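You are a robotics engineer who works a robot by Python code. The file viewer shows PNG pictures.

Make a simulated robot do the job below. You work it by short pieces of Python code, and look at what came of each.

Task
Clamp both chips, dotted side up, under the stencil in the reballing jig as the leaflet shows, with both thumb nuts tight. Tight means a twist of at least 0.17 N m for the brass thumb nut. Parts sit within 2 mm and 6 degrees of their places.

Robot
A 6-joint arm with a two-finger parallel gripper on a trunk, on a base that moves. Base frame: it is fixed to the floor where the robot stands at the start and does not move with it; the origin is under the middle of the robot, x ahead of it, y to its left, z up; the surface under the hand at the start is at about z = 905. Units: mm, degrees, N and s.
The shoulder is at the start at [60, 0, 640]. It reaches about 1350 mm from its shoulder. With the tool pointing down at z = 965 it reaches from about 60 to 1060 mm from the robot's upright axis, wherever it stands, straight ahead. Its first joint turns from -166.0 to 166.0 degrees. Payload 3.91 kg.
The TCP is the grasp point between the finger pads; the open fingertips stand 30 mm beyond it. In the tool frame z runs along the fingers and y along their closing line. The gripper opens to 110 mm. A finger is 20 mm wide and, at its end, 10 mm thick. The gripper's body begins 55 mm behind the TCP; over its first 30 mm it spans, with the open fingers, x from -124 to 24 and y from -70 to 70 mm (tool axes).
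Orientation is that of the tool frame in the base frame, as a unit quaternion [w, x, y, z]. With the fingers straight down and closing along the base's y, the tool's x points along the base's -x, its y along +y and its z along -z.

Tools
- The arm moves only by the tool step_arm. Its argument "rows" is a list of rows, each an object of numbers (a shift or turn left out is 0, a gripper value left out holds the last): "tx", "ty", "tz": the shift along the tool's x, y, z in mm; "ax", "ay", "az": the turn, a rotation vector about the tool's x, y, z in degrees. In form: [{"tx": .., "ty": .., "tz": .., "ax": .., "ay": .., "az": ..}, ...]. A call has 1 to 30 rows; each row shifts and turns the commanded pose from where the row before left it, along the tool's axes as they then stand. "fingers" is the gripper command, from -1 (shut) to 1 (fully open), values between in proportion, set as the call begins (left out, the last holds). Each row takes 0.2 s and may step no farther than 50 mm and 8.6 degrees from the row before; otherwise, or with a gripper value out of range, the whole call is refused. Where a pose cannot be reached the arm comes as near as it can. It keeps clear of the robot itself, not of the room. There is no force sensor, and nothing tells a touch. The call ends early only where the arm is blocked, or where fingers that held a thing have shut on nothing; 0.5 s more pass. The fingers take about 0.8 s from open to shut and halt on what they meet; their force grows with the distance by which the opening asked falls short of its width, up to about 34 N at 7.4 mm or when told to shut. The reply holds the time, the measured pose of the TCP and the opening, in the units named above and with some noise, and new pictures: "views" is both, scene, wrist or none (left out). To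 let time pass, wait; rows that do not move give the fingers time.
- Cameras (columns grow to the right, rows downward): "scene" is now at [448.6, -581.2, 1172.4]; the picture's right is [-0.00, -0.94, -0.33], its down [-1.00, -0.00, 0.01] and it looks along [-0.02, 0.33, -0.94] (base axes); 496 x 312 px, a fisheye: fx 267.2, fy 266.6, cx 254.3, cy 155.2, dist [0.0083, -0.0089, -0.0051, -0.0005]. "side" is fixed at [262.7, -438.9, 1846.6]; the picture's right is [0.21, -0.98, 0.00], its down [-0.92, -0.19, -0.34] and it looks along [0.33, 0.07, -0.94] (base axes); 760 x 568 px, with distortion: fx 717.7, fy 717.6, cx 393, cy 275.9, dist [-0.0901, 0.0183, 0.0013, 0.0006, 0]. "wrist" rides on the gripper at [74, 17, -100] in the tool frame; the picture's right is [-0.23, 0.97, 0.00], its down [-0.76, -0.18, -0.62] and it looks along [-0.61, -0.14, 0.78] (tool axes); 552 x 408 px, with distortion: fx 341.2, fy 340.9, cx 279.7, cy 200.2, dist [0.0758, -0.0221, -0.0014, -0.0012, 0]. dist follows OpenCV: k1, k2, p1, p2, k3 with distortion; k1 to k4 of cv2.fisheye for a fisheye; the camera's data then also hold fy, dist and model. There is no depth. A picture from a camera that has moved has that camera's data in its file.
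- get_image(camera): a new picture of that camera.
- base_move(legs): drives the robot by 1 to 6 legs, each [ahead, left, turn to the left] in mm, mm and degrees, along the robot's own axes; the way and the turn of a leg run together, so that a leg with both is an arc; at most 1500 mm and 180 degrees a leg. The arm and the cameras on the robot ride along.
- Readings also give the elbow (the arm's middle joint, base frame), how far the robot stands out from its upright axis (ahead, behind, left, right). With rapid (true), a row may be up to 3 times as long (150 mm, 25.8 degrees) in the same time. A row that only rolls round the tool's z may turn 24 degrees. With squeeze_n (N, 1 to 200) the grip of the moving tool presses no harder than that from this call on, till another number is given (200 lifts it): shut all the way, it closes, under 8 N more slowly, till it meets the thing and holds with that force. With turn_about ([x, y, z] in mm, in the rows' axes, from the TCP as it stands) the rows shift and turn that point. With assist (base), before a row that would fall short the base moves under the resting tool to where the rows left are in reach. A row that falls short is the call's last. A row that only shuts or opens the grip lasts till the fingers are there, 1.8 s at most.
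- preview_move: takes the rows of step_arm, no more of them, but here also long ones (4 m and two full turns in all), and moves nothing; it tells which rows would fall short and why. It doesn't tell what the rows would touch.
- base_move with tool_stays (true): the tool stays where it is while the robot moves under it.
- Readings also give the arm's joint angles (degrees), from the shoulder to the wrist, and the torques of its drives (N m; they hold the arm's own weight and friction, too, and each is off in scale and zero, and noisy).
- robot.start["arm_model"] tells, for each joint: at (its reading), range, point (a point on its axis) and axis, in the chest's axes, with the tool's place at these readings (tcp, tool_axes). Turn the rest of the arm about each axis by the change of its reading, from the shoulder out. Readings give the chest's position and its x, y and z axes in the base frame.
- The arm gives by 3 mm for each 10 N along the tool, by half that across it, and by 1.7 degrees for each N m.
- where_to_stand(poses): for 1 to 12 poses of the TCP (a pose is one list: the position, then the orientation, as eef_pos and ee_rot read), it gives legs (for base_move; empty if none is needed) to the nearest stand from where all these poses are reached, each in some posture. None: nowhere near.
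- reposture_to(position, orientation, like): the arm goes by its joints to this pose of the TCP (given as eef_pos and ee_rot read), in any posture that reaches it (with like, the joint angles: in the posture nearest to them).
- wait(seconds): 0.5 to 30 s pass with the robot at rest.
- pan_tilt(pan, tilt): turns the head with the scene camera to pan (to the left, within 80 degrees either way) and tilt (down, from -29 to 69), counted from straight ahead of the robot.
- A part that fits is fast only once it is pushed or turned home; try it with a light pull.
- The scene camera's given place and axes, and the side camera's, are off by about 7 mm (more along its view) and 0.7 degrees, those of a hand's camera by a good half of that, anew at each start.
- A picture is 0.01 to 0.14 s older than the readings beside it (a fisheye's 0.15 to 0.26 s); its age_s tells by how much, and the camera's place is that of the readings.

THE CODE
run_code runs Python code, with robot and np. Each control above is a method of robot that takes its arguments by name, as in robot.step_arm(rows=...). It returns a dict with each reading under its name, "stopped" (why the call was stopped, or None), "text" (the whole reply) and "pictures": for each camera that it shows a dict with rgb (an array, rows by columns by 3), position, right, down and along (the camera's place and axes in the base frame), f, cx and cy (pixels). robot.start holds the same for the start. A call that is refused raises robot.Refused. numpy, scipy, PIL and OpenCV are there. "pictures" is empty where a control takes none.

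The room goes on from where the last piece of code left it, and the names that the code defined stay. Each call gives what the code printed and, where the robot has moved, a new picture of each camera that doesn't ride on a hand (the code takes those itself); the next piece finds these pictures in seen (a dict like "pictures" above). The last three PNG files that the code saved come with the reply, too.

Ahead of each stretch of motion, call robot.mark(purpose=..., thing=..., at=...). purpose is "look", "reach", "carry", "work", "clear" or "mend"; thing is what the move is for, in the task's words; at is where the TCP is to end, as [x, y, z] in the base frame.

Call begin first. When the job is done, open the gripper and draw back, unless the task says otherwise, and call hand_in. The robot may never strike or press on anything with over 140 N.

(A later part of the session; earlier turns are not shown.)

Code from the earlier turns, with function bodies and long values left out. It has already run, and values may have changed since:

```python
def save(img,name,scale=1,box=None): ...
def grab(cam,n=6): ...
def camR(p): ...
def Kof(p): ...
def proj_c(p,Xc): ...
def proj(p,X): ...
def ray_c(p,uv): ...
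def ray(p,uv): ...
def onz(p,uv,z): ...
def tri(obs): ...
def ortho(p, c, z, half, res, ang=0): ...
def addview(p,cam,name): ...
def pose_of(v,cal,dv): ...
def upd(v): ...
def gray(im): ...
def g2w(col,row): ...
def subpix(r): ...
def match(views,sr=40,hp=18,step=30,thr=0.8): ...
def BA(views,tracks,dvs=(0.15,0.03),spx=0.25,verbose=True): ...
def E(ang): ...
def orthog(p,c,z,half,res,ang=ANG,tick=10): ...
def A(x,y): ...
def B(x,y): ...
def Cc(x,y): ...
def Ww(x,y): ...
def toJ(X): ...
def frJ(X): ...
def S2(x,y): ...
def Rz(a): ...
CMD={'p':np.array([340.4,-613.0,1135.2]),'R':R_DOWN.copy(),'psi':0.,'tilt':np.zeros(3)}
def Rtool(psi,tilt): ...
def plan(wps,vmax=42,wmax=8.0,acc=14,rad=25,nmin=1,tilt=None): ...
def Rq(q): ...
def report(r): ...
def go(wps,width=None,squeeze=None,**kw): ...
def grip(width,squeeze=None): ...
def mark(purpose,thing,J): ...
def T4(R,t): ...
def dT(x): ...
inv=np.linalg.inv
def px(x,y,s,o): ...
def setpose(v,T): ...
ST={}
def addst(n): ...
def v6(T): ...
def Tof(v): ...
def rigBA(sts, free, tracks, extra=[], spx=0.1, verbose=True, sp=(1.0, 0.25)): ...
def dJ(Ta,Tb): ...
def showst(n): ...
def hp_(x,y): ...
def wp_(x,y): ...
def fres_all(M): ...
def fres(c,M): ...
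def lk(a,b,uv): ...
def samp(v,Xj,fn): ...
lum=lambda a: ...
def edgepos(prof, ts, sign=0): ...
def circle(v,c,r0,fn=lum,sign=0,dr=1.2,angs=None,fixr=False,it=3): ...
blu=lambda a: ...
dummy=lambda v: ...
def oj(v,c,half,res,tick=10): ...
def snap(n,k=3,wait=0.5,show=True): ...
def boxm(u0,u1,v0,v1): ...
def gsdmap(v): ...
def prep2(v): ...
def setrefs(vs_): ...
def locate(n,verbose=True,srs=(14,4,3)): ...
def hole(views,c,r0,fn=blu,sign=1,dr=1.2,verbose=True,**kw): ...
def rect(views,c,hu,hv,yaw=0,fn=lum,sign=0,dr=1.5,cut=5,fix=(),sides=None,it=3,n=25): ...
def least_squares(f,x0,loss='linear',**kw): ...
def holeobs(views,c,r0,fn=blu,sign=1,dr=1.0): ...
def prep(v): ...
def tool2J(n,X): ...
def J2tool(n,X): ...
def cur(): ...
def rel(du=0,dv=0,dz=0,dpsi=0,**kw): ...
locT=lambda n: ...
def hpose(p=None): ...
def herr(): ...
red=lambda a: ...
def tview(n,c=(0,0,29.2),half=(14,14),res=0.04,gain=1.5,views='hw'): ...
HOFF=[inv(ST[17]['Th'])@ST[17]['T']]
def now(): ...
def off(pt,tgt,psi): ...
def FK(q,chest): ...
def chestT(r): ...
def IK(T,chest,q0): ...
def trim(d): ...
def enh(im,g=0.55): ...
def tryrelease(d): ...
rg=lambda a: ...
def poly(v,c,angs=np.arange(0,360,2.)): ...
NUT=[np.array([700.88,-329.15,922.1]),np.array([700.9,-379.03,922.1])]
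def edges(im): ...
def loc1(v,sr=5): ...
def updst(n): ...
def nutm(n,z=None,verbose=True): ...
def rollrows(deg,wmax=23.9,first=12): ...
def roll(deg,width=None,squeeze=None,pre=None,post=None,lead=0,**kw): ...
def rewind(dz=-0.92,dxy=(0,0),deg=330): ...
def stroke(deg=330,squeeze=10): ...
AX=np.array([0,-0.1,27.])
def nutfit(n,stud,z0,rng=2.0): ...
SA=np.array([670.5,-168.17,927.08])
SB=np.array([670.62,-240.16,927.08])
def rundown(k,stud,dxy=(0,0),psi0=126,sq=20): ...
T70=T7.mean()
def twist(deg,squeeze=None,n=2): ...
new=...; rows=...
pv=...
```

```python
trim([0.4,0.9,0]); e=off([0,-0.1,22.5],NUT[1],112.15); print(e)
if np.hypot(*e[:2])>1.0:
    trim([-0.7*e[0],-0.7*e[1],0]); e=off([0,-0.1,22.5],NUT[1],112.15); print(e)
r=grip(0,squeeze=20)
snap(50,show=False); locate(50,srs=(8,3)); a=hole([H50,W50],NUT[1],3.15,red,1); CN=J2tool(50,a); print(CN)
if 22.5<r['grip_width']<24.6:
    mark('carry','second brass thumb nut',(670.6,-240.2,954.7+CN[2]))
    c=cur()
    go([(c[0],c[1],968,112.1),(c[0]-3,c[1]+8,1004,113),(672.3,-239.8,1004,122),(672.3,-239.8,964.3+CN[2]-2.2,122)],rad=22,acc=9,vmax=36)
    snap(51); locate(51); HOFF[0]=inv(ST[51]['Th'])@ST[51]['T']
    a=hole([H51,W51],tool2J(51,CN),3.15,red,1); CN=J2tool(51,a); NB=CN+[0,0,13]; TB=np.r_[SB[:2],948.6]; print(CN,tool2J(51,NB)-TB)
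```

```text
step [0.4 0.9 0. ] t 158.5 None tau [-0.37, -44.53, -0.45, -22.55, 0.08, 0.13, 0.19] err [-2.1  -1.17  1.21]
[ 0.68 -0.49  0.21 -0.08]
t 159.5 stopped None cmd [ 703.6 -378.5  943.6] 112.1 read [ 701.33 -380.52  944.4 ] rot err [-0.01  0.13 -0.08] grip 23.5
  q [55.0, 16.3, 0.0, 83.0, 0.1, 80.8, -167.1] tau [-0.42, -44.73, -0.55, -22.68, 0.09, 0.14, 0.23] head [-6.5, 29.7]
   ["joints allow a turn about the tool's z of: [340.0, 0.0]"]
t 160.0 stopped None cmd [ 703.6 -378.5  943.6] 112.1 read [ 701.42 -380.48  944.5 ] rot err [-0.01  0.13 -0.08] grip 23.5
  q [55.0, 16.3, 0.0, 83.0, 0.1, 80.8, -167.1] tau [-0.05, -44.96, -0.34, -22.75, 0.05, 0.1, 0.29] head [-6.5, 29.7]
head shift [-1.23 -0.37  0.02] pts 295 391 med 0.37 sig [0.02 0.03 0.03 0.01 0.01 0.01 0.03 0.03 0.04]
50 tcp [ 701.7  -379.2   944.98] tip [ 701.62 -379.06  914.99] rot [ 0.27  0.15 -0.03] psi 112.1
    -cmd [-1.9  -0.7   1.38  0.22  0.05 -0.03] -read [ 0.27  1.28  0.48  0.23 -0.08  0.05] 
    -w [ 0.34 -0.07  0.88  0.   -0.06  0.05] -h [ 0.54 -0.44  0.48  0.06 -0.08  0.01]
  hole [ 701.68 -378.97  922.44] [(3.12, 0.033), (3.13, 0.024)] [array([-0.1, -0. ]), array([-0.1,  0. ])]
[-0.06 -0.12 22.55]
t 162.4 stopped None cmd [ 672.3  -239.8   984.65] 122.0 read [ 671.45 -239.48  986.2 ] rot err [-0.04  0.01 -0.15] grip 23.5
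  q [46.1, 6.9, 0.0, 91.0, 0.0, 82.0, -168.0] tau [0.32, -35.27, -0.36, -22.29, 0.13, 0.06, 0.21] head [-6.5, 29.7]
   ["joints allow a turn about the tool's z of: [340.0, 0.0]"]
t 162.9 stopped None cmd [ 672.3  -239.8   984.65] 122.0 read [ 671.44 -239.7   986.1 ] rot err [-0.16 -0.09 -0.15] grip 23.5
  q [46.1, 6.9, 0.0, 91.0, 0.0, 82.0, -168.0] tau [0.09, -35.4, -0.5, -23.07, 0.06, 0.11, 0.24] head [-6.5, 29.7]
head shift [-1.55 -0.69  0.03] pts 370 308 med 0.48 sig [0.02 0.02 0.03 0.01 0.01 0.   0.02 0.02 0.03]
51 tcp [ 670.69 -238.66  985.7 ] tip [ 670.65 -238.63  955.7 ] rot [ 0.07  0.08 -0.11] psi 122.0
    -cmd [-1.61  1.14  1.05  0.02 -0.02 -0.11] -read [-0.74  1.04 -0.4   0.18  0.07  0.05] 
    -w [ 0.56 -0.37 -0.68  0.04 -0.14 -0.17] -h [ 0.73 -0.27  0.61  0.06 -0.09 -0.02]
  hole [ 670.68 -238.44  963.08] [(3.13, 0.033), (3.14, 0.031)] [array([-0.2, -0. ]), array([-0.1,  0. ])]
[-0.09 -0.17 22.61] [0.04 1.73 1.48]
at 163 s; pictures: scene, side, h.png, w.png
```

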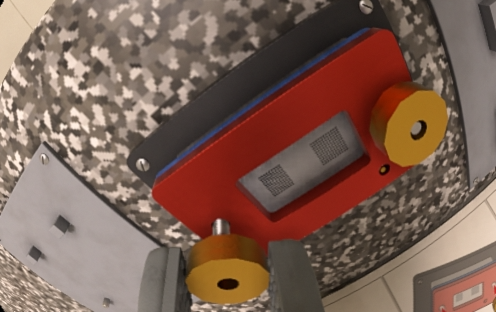

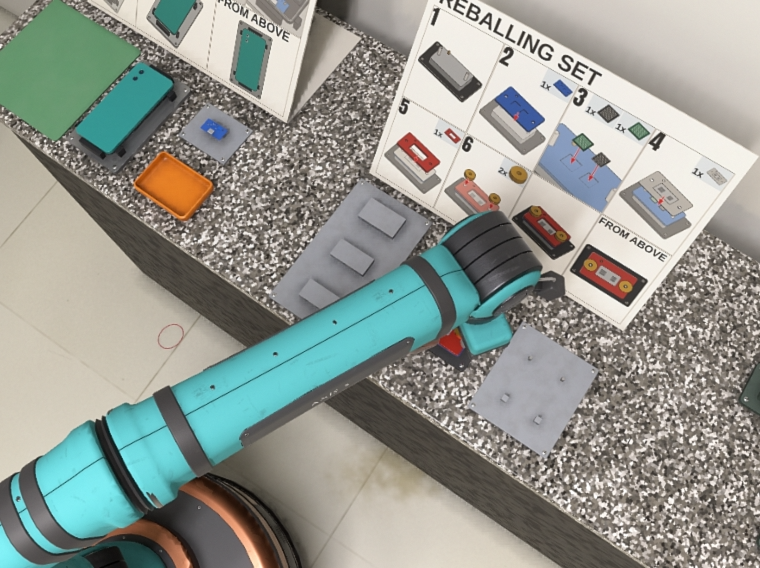

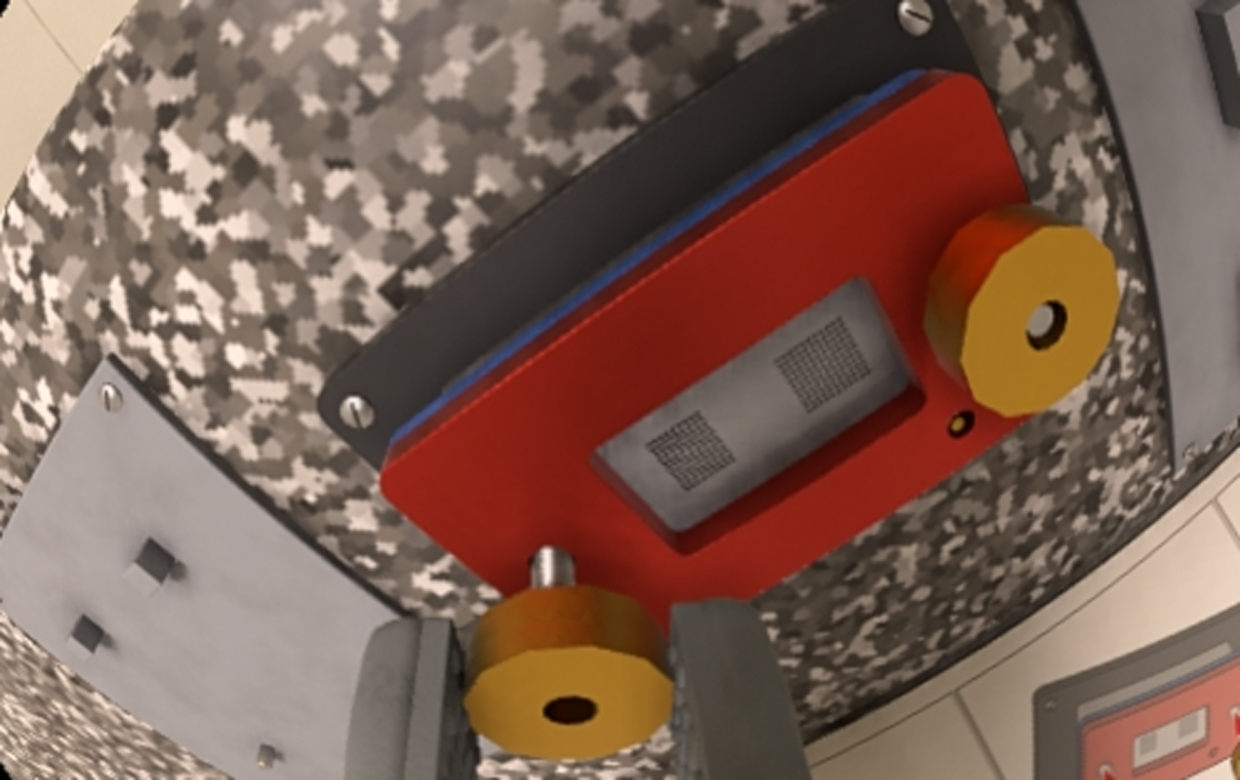

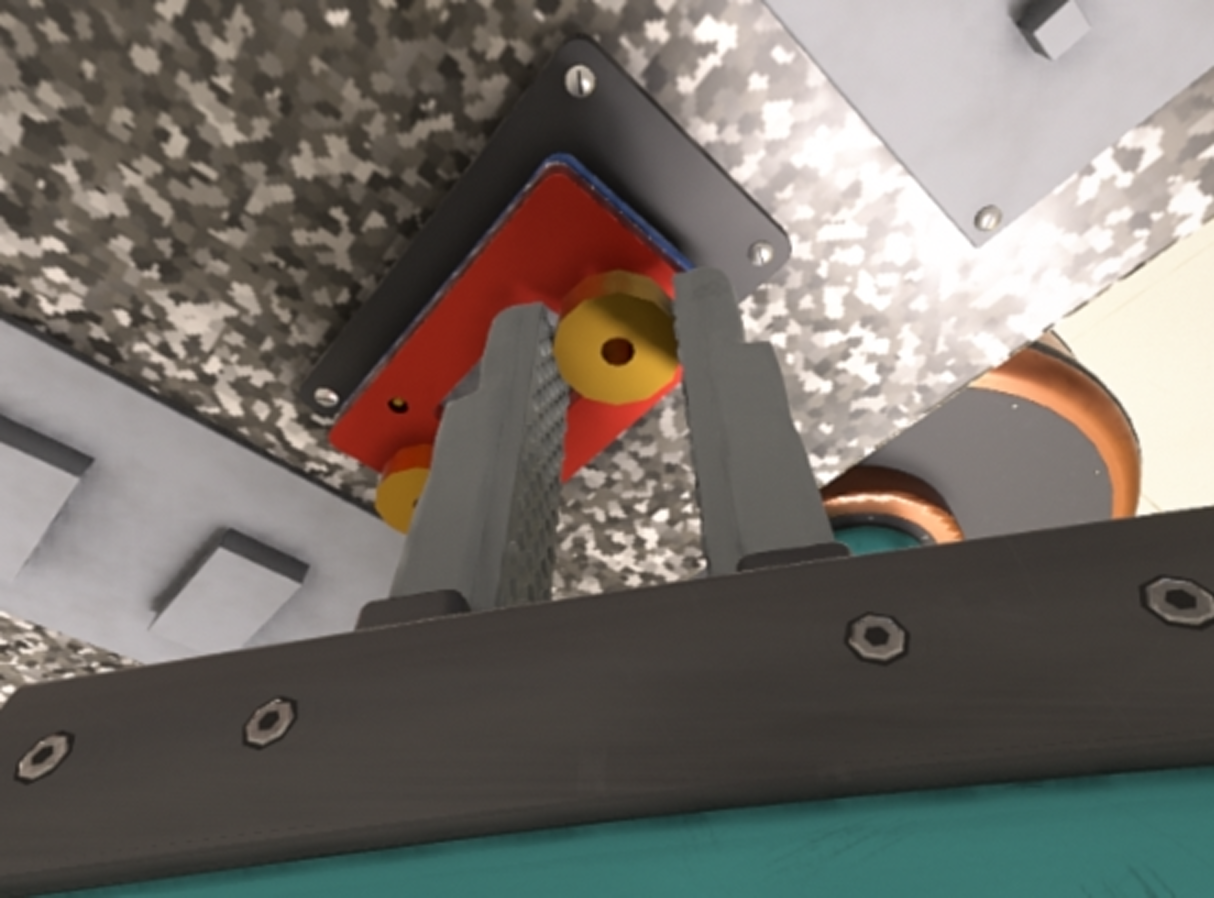

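```python
trim([0,-1.3,-0.9]); e=off(NB,TB,122); print(e)
if np.hypot(*e[:2])>0.7:
    trim([-0.8*e[0],-0.8*e[1],0]); e=off(NB,TB,122); print(e)
if np.hypot(*e[:2])<=0.7:
    c=cur(); d=-0.7*e[:2]
    go([c+[d[0],d[1],-1,0],c+[d[0],d[1],-(e[2]+8.0),0]],vmax=2,acc=2,rad=1)
snap(52); locate(52,srs=(8,3)); print(tool2J(52,NB)-TB); nutm(52); nutfit(52,SB,955,1.2)
```

```text
step [ 0.  -1.3 -0.9] t 163.5 None tau [0.04, -35.64, -0.64, -22.64, 0.05, 0.05, 0.22] err [-0.9   1.    1.24]
[ 0.75  0.29  0.77 -0.11]
step [-0.6  -0.24  0.  ] t 164.2 None tau [-0.41, -34.84, -0.92, -22.86, 0.02, 0.21, 0.25] err [-1.83  0.26  1.66]
[-0.78 -0.69  1.19 -0.12]
t 164.7 stopped None cmd [ 671.7  -241.34  983.75] 122.0 read [ 669.94 -242.08  985.3 ] rot err [-0.16 -0.09 -0.15] grip 23.5
  q [46.3, 6.9, 0.0, 91.0, 0.0, 82.0, -168.2] tau [-0.03, -35.17, -0.65, -22.41, 0.07, 0.09, 0.24] head [-6.5, 29.7]
head shift [-1.49 -0.66  0.02] pts 343 307 med 0.46 sig [0.02 0.02 0.03 0.01 0.01 0.   0.02 0.02 0.03]
52 tcp [ 669.89 -241.02  985.43] tip [ 669.85 -240.99  955.43] rot [ 0.05  0.07 -0.12] psi 122.0
    -cmd [-1.81  0.31  1.68  0.   -0.03 -0.12] -read [-0.05  1.06  0.13  0.17  0.06  0.04] 
    -w [ 0.39 -1.26 -0.25  0.01 -0.02 -0.07] -h [ 0.75 -0.21  0.64  0.05 -0.09 -0.03]
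[-0.75 -0.64  1.22]
  hole [ 669.89 -240.84  962.85] [(3.12, 0.032), (3.15, 0.028)] [array([-0.1, -0. ]), array([-0.1,  0. ])]
nut top [ 669.89 -240.84  962.85] in tool [-0.07 -0.15 22.58] gap to frame 16.15
52 nut top 953.62 gap 6.92 flat normal 26.5, flats vs pads 1.6 (ccw +)
at 165 s; pictures: scene, side, h.png, w.png
```

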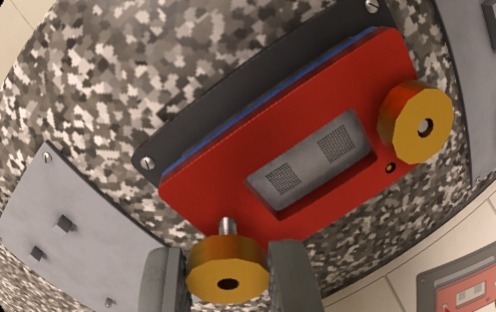

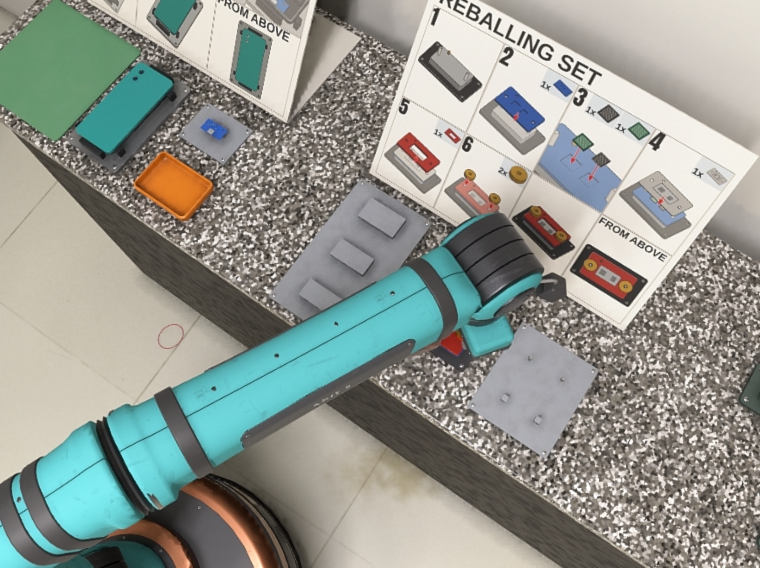

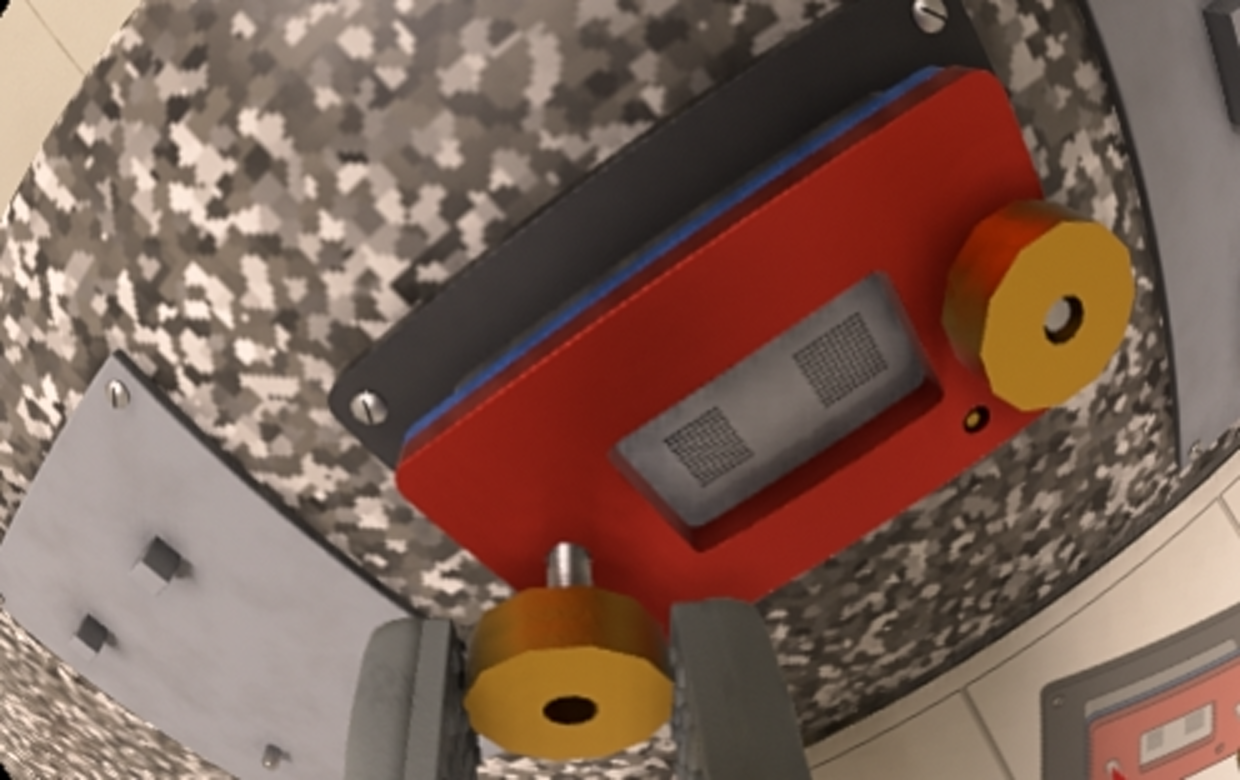

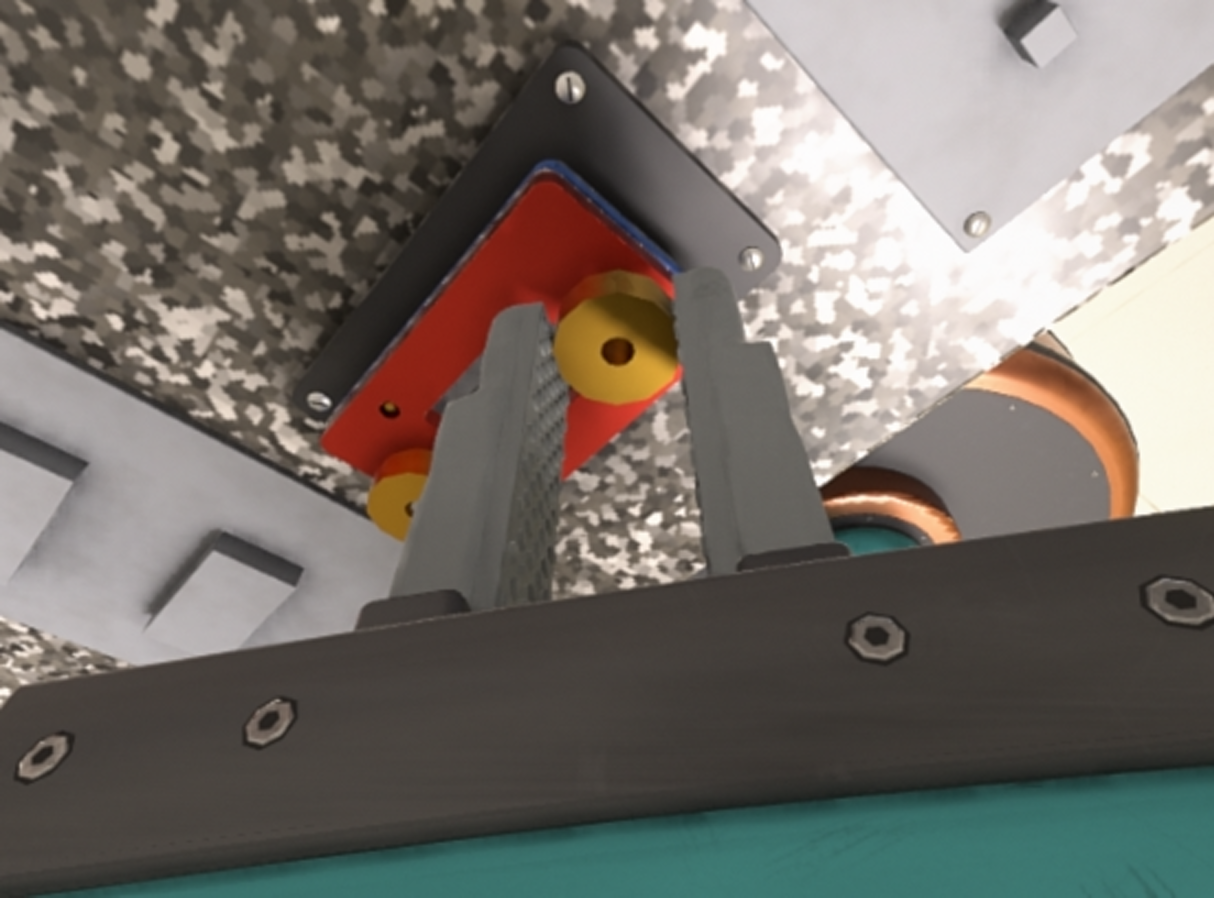

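```python
c=cur()
go([c+[0.5,0.55,-1,0],c+[0.5,0.55,-3.2,0]],vmax=1.4,acc=1.4,rad=0.5); e=off(NB,TB,122); print(e)
if e[2]<-0.8 and np.hypot(*e[:2])<0.9:
    rel(-0.7*e[0],-0.7*e[1],-(min(e[2],-1.8)+8.0),vmax=2,acc=2)
snap(53); locate(53,srs=(8,3)); print(tool2J(53,NB)-TB); a=nutm(53); nutfit(53,SB,a[2],0.6)
```

```text
t 165.7 stopped None cmd [ 672.2  -240.79  980.55] 122.0 read [ 671.34 -240.51  981.7 ] rot err [-0.04  0.01 -0.15] grip 23.5
  q [46.3, 7.0, 0.0, 91.2, 0.0, 81.7, -168.2] tau [-0.3, -35.16, -0.66, -22.54, 0.12, 0.07, 0.24] head [-6.5, 29.7]
   ["joints allow a turn about the tool's z of: [340.0, 0.0]"]
[ 0.17 -0.38 -2.03 -0.11]
t 166.4 stopped None cmd [ 672.08 -240.52  974.57] 122.0 read [ 670.49 -239.78  976.7 ] rot err [-0.04  0.01 -0.15] grip 23.6
  q [46.3, 7.0, 0.0, 91.7, 0.0, 81.2, -168.2] tau [0.07, -34.92, -0.64, -22.24, 0.15, 0.3, 0.18] head [-6.5, 29.7]
   ["joints allow a turn about the tool's z of: [340.0, 0.0]"]
t 166.9 stopped None cmd [ 672.08 -240.52  974.57] 122.0 read [ 670.4  -239.82  976.7 ] rot err [-0.16 -0.09 -0.15] grip 23.5
  q [46.3, 7.0, 0.0, 91.8, 0.0, 81.1, -168.2] tau [0.09, -35.09, -0.62, -21.32, -0.19, 0.3, 0.26] head [-6.5, 29.7]
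head shift [-1.5  -0.65 -0.01] pts 323 291 med 0.47 sig [0.02 0.02 0.03 0.01 0.01 0.   0.02 0.02 0.03]
53 tcp [ 670.66 -240.42  977.47] tip [ 670.65 -240.38  947.47] rot [ 0.06  0.01 -0.11] psi 122.0
    -cmd [-1.42  0.1   2.9   0.01 -0.09 -0.11] -read [ 0.26 -0.6   0.77  0.18  0.    0.04] 
    -w [ 1.02 -0.42  0.69  0.19 -0.05  0.01] -h [ 0.68 -0.27  0.63  0.07 -0.09 -0.03]
[ 0.05 -0.03 -6.74]
  hole [ 670.59 -240.17  954.7 ] [(3.13, 0.039), (3.15, 0.033)] [array([-0.2, -0. ]), array([-0.2,  0. ])]
nut top [ 670.59 -240.17  954.7 ] in tool [-0.18 -0.15 22.78] gap to frame 8.0
53 nut top 954.70 gap 8.00 flat normal 27.0, flats vs pads 2.1 (ccw +)
at 167 s; pictures: scene, side, h.png, w.png
```

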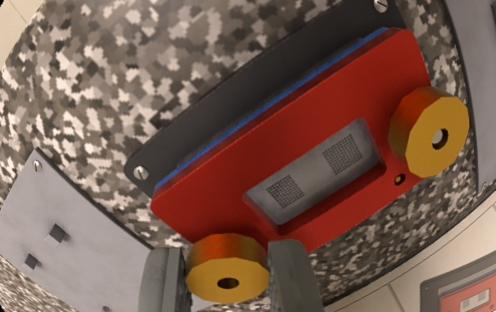

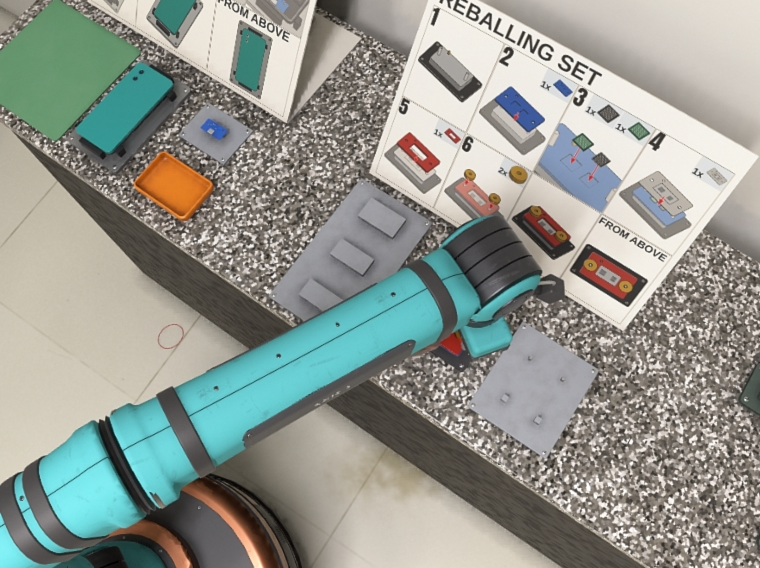

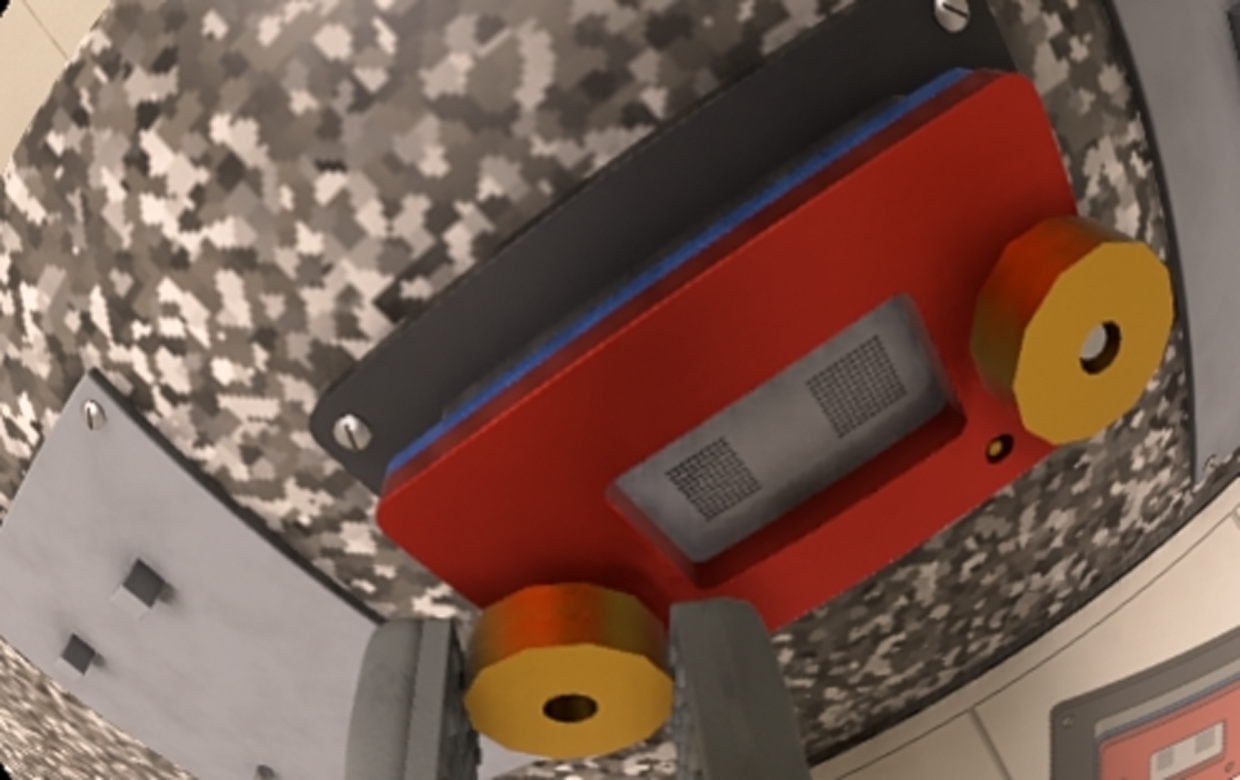

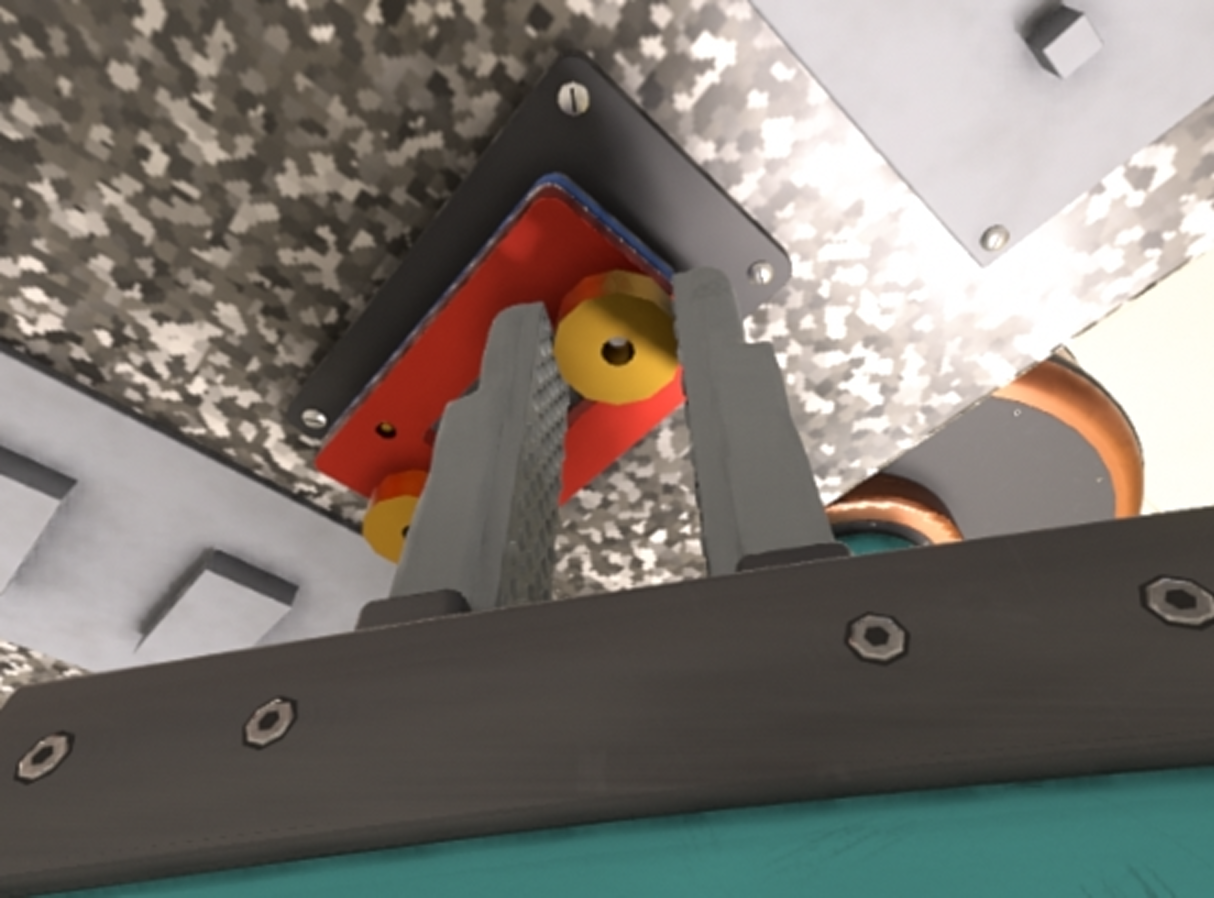

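```python
mark('work','second brass thumb nut',(670.6,-240.2,973.4))
roll(330,pre=[0,0,-0.5],first=16)
snap(54,show=False); locate(54); z,_,_=nutfit(54,SB,954,1.0)
if z<954.2:
    print(rundown(3,SB,(0,0),psi0=122,sq=20))
    snap(55); locate(55); nutfit(55,SB,951.5,1.5)
```

```text
t 170.7 stopped None cmd [ 672.08 -240.52  974.07] -208.0 read [ 670.27 -239.    975.5 ] rot err [-0.23  0.33  0.23] grip 23.5
  q [46.2, 7.0, 0.0, 91.9, -0.2, 81.1, 161.6] tau [-0.73, -33.48, -0.47, -21.44, 0.09, 0.26, 0.23] head [-6.5, 29.7]
   ["joints allow a turn about the tool's z of: [10.0, -330.0]"]
t 171.2 stopped None cmd [ 672.08 -240.52  974.07] -208.0 read [ 670.27 -239.    975.5 ] rot err [-0.35  0.32  0.23] grip 23.5
  q [46.1, 7.0, 0.0, 91.9, -0.3, 81.1, 161.7] tau [-0.49, -33.97, -0.62, -21.69, 0.1, 0.03, 0.3] head [-6.5, 29.7]
head shift [-1.75 -1.42  0.06] pts 293 95 med 0.52 sig [0.02 0.03 0.03 0.01 0.01 0.01 0.02 0.03 0.04]
54 tcp [ 670.34 -240.25  976.41] tip [ 670.2  -240.31  946.41] rot [-0.12  0.26  0.2 ] psi -208.0
    -cmd [-1.74  0.27  2.34 -0.16  0.16  0.2 ] -read [ 0.07 -1.25  0.91  0.18 -0.16 -0.04] 
    -w [ 0.31 -0.15  1.16 -0.   -0.01 -0.09] -h [ 0.82  0.08  0.53  0.12 -0.05 -0.03]
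54 nut top 953.75 gap 7.05 flat normal 2.0, flats vs pads 6.8 (ccw +)
t 175.5 stopped None cmd [ 672.08 -240.52  973.17] 122.0 read [ 670.43 -241.43  975.4 ] rot err [-0.05 -0.1   0.  ] grip 34.5
  q [46.3, 7.0, 0.0, 92.1, 0.1, 80.8, -168.3] tau [-0.55, -34.64, -0.87, -22.47, 0.03, 0.19, 0.2] head [-6.5, 29.7]
   ["joints allow a turn about the tool's z of: [340.0, 0.0]"]
hand off axis [-0.57 -0.48 20.55 -0.07]
t 179.9 stopped None cmd [ 672.08 -240.52  973.17] -208.0 read [ 671.24 -239.24  973.5 ] rot err [ 0.08 -0.2  -0.24] grip 23.3
  q [46.3, 7.0, 0.0, 92.2, 0.1, 80.6, 162.0] tau [2.32, -38.24, -0.41, -24.59, -0.57, 0.67, 0.2] head [-6.5, 29.7]
   ["joints allow a turn about the tool's z of: [10.0, -330.0]"]
t 184.2 stopped None cmd [ 672.28 -240.35  972.27] 122.0 read [ 671.1  -240.71  974.4 ] rot err [-0.04  0.01  0.  ] grip 34.2
  q [46.3, 7.1, 0.0, 91.9, 0.0, 80.9, -168.3] tau [-0.4, -35.38, -0.47, -22.67, -0.01, 0.21, 0.26] head [-6.5, 29.7]
   ["joints allow a turn about the tool's z of: [340.0, 0.0]"]
hand off axis [ 0.1  -1.43 21.06 -0.03]
t 188.4 stopped None cmd [ 672.28 -240.35  972.27] -208.0 read [ 669.98 -239.34  974.1 ] rot err [-0.26 -0.25  0.12] grip 23.2
  q [46.3, 6.9, 0.0, 92.3, 0.0, 80.5, 161.7] tau [1.31, -38.04, -0.91, -22.26, -0.28, 0.95, 0.25] head [-6.5, 29.7]
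   ["joints allow a turn about the tool's z of: [10.0, -330.0]"]
t 192.7 stopped None cmd [ 672.25 -239.85  971.37] 122.0 read [ 670.81 -241.82  973.3 ] rot err [-0.05 -0.1   0.  ] grip 34.2
  q [46.3, 7.0, 0.0, 92.2, 0.1, 80.6, -168.3] tau [-0.78, -34.53, -0.33, -22.78, 0.0, 0.17, 0.31] head [-6.5, 29.7]
   ["joints allow a turn about the tool's z of: [340.0, 0.0]"]
hand off axis [ 0.13 -0.58 19.14 -0.07]
t 196.9 stopped None cmd [ 672.25 -239.85  971.37] -208.0 read [ 669.91 -239.7   972.3 ] rot err [-0.07  0.01 -0.02] grip 23.3
  q [46.2, 7.0, 0.0, 92.3, -0.1, 80.6, 161.8] tau [-0.32, -36.0, -0.46, -23.42, 0.28, -0.05, 0.31] head [-6.5, 29.7]
   ["joints allow a turn about the tool's z of: [10.0, -330.0]"]
True
t 197.4 stopped None cmd [ 672.25 -239.85  971.37] -208.0 read [ 669.91 -239.7   972.3 ] rot err [-0.2   0.11 -0.02] grip 23.3
  q [46.2, 7.0, 0.0, 92.3, -0.2, 80.6, 161.8] tau [-0.83, -36.07, -0.41, -23.3, 0.16, 0.07, 0.24] head [-6.5, 29.7]
head shift [-1.74 -1.39  0.06] pts 267 92 med 0.54 sig [0.02 0.03 0.03 0.01 0.01 0.01 0.02 0.03 0.04]
55 tcp [ 670.45 -240.27  972.76] tip [ 670.39 -240.3   942.76] rot [-0.06  0.11 -0.01] psi -208.0
    -cmd [-1.8  -0.42  1.39 -0.11  0.01 -0.01] -read [ 0.53 -0.57  0.46  0.09 -0.1   0.  ] 
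    -w [-0.08 -0.77 -0.18  0.08 -0.01  0.01] -h [ 0.85  0.1   0.56  0.12 -0.05 -0.02]
55 nut top 951.02 gap 4.32 flat normal 19.5, flats vs pads -5.5 (ccw +)
at 197 s; pictures: scene, side, h.png, w.png
```

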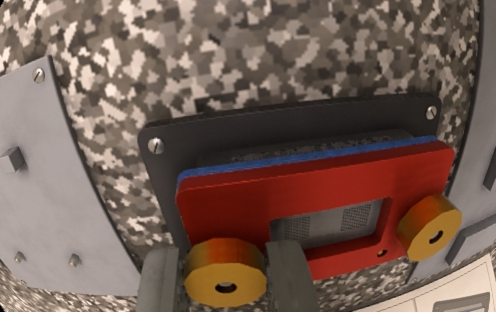

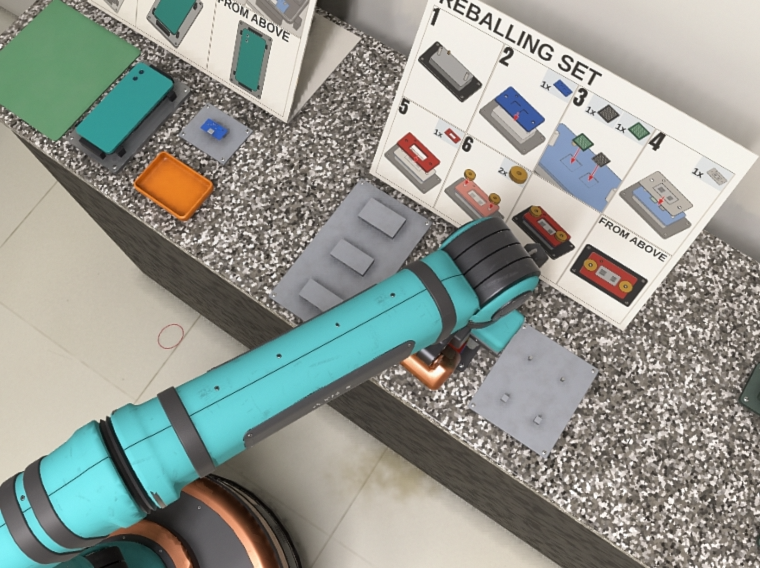

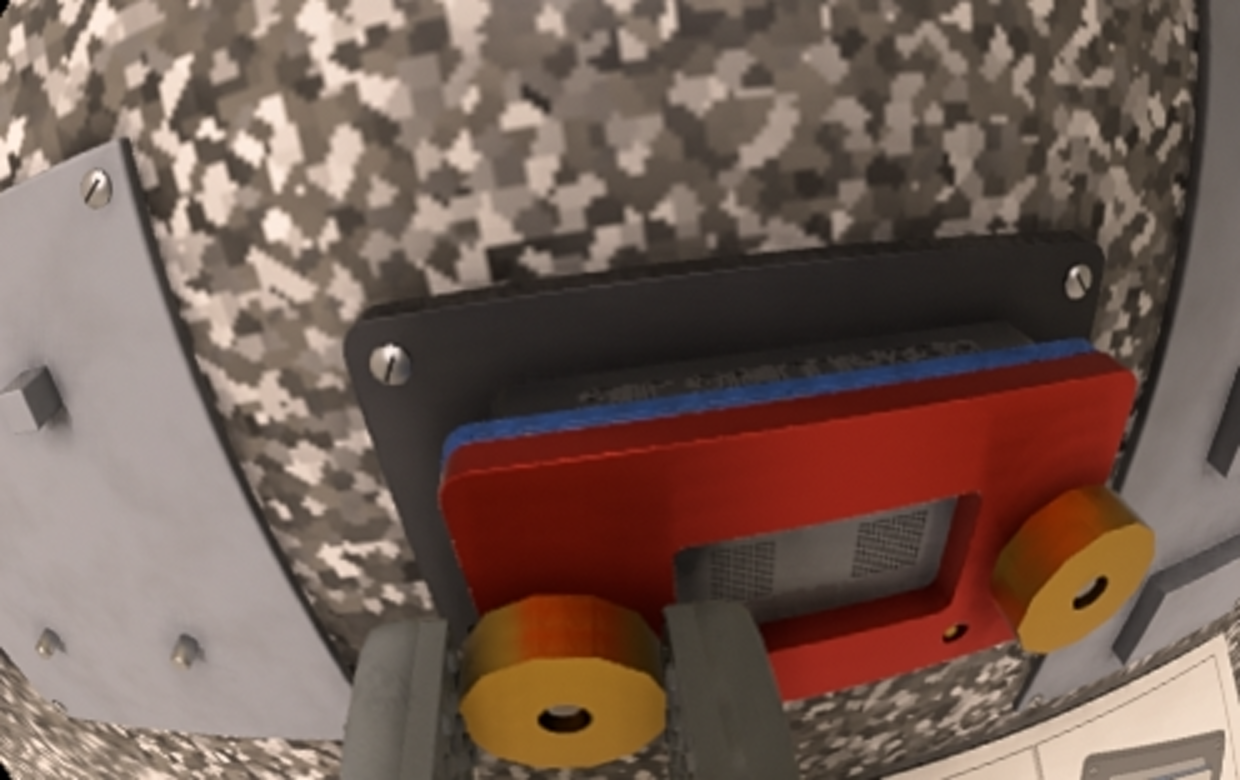

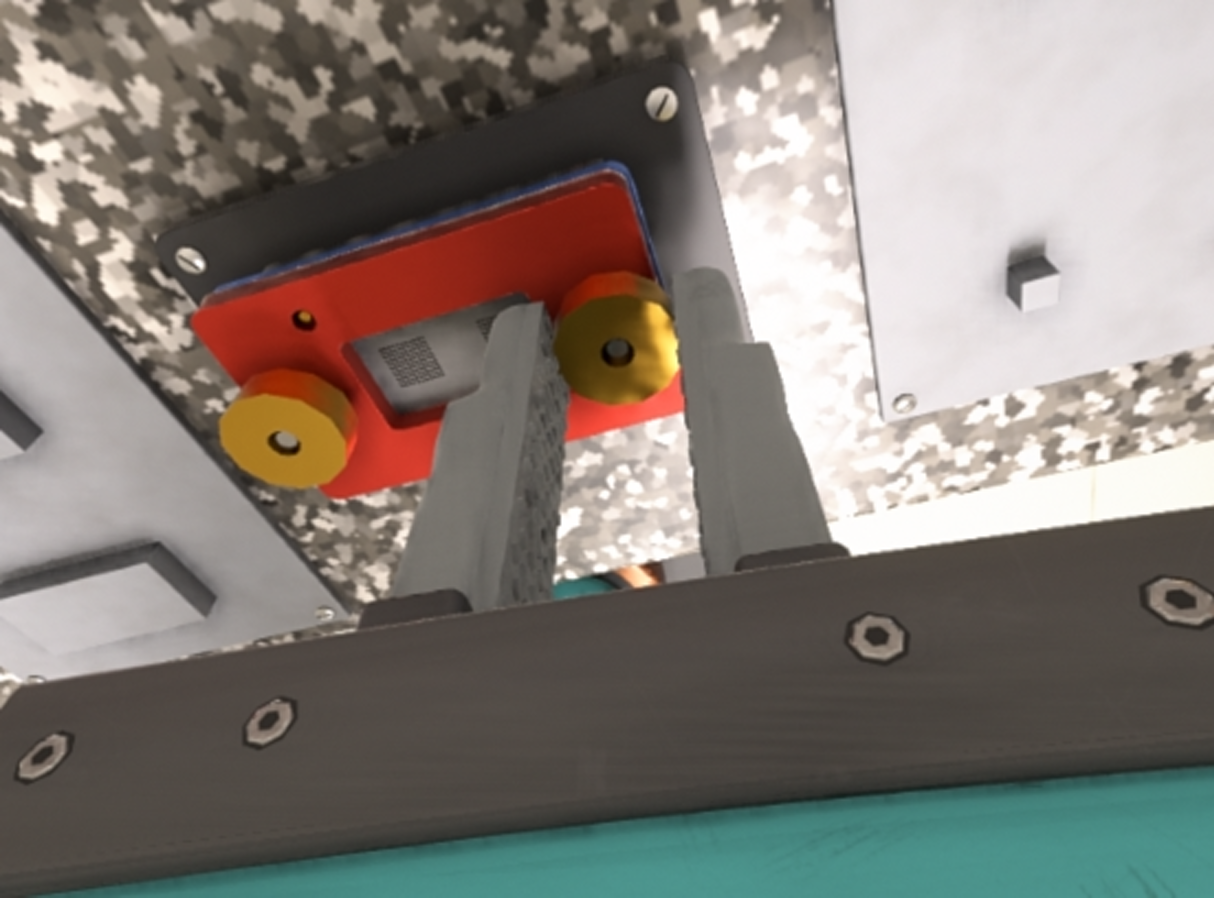

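```python
print(cur())
```

```text
[ 672.25 -239.85  971.37 -208.  ]
at 197 s; pictures: none, as the robot has not moved
```

```python
r=roll(-204,width=34,lead=1,pre=[0,0,-0.3],first=16)
print(off(AX,SB,122), cur())
```

```text
t 200.5 stopped None cmd [ 672.25 -239.85  971.07] -4.0 read [ 669.66 -239.37  972.8 ] rot err [-0.07  0.26 -0.13] grip 34.3
  q [46.2, 7.0, 0.0, 92.2, -0.2, 80.8, -42.1] tau [-0.05, -35.03, -0.9, -22.78, 0.12, 0.04, 0.17] head [-6.5, 29.7]
   ["joints allow a turn about the tool's z of: [210.0, -130.0]"]
[  -0.88    0.5    19.02 -126.08] [ 672.25 -239.85  971.07   -4.  ]
at 200 s; pictures: scene, side
```

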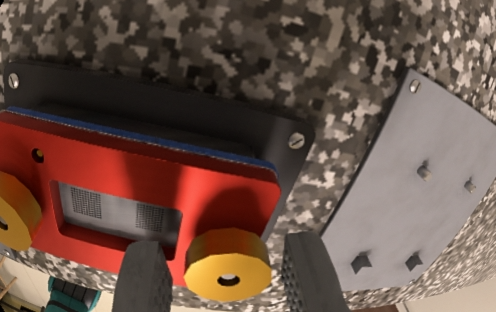

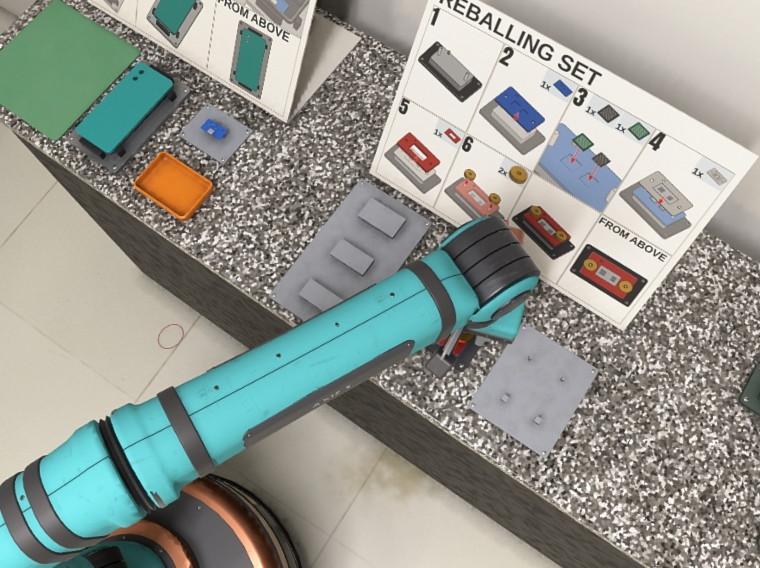

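```python
snap(56,wait=0); locate(56); nutfit(56,SB,951.0,0.6)
```

```text
head shift [ 2.55 -2.21  0.46] pts 119 300 med 0.58 sig [0.03 0.03 0.03 0.01 0.02 0.01 0.04 0.04 0.06]
56 tcp [ 669.9  -239.27  972.89] tip [ 669.76 -239.41  942.89] rot [-0.27  0.27 -0.09] psi -4.0
    -cmd [-2.34  0.57  1.82 -0.32  0.17 -0.09] -read [ 0.24  0.1   0.09 -0.25 -0.09  0.04] 
    -w [-1.11  0.66  0.31 -0.11 -0.15 -0.01] -h [-0.61 -0.26  0.41 -0.11 -0.08 -0.03]
56 nut top 951.54 gap 4.84 flat normal 18.5, flats vs pads -0.4 (ccw +)
at 200 s; pictures: h.png, w.png
```

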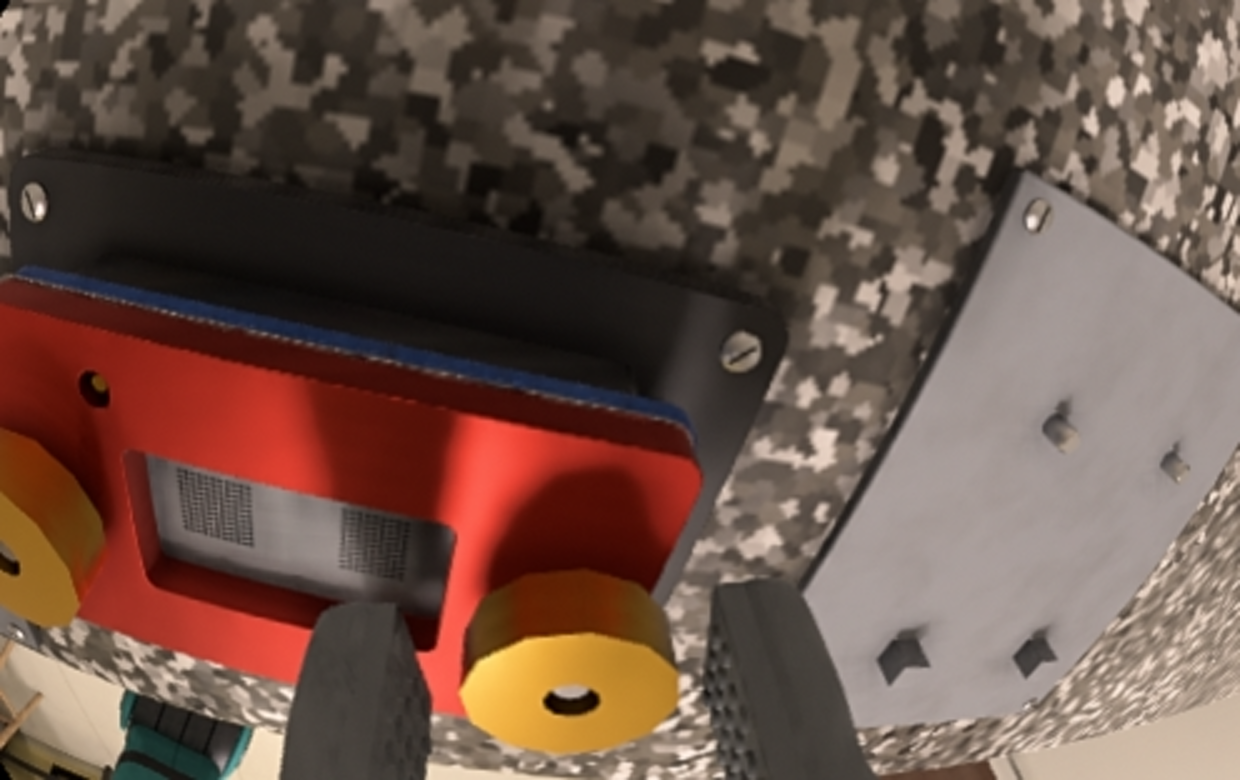

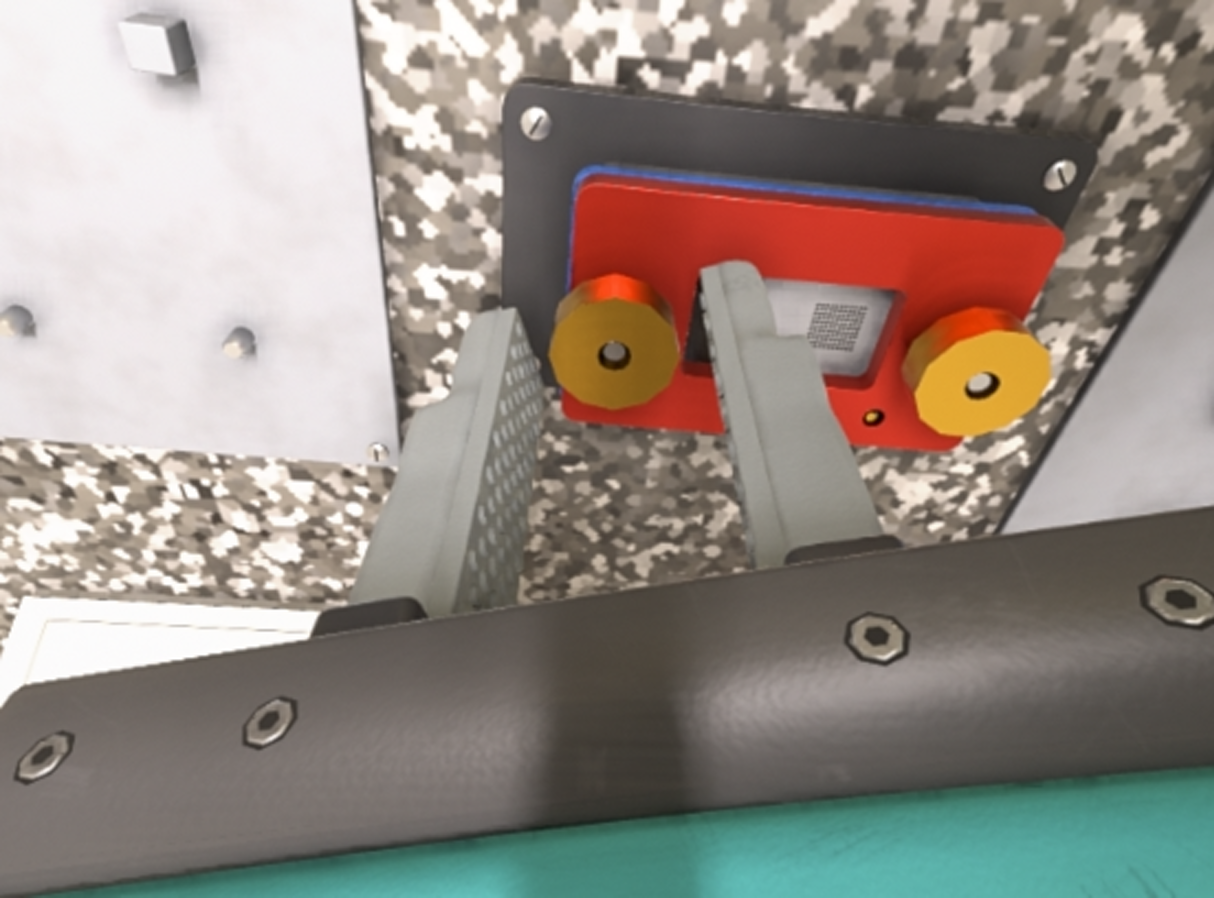

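```python
nutfit(56,SB,951.2,1.0); nutfit(56,SA,950.9,1.0); nutfit(55,SB,951.2,1.0); nutfit(55,SA,950.9,1.0)
```

```text
56 nut top 951.55 gap 4.85 flat normal 18.5, flats vs pads -0.4 (ccw +)
56 nut top 950.53 gap 3.83 flat normal 27.5, flats vs pads 8.6 (ccw +)
55 nut top 951.01 gap 4.31 flat normal 19.5, flats vs pads -5.5 (ccw +)
55 nut top 950.65 gap 3.95 flat normal 27.5, flats vs pads 2.5 (ccw +)
at 200 s; pictures: none, as the robot has not moved
```

```python
import cv2
def ov(n,k,stud,zs,yaw,sc=9):
    v=ST[n][k]; c=proj(v,frJ(np.array([[stud[0],stud[1],947.]])))[0]
    R=55 if k=='h' else 42
    x0,y0=int(c[0]-R),int(c[1]-R)
    im=np.clip(v['rgbf'],0,255).astype(np.uint8) if v['rgbf'].max()>2 else (np.clip(v['rgbf'],0,1)*255).astype(np.uint8)
    pad=cv2.copyMakeBorder(im,100,100,100,100,cv2.BORDER_CONSTANT)
    crop=pad[y0+100:y0+100+2*R,x0+100:x0+100+2*R]; s=700/(2*R)
    big=cv2.resize(crop,(700,700),interpolation=cv2.INTER_CUBIC)
    for z,col in zip(zs,[(0,255,0),(0,0,255),(255,255,255)]):
        an=np.radians(yaw+15+30*np.arange(12)); rr=12.16/np.cos(np.radians(15))
        p=proj(v,frJ(np.c_[stud[0]+rr*np.cos(an),stud[1]+rr*np.sin(an),z+0*an]))
        for q in p: cv2.circle(big,(int((q[0]-x0+.5)*s),int((q[1]-y0+.5)*s)),2,col,-1)
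    return big
A=np.vstack([np.hstack([ov(55,'h',SB,[951.0,951.55],19),ov(55,'w',SB,[951.0,951.55],19)]),np.hstack([ov(56,'h',SB,[951.0,951.55],19),ov(56,'w',SB,[951.0,951.55],19)])])
from PIL import Image
Image.fromarray(A).save('ov.png')
for n in range(49,57):
    try:
        print(n, np.round(toJ(ST[n]['T'][:3,3]),2), ST[n]['h']['cmd']['psi'], ST[n]['h']['read'].get('gripper_mm', None))
    except Exception as e: print(n,e)
```

```text
49 [ 700.28 -380.62  944.4 ] 112.1 None
50 [ 701.7  -379.2   944.98] 112.1 None
51 [ 670.69 -238.66  985.7 ] 122.0 None
52 [ 669.89 -241.02  985.43] 122.0 None
53 [ 670.66 -240.42  977.47] 122.0 None
54 [ 670.34 -240.25  976.41] -208.0 None
55 [ 670.45 -240.27  972.76] -208.0 None
56 [ 669.9  -239.27  972.89] -4.0 None
at 200 s; pictures: ov.png
```

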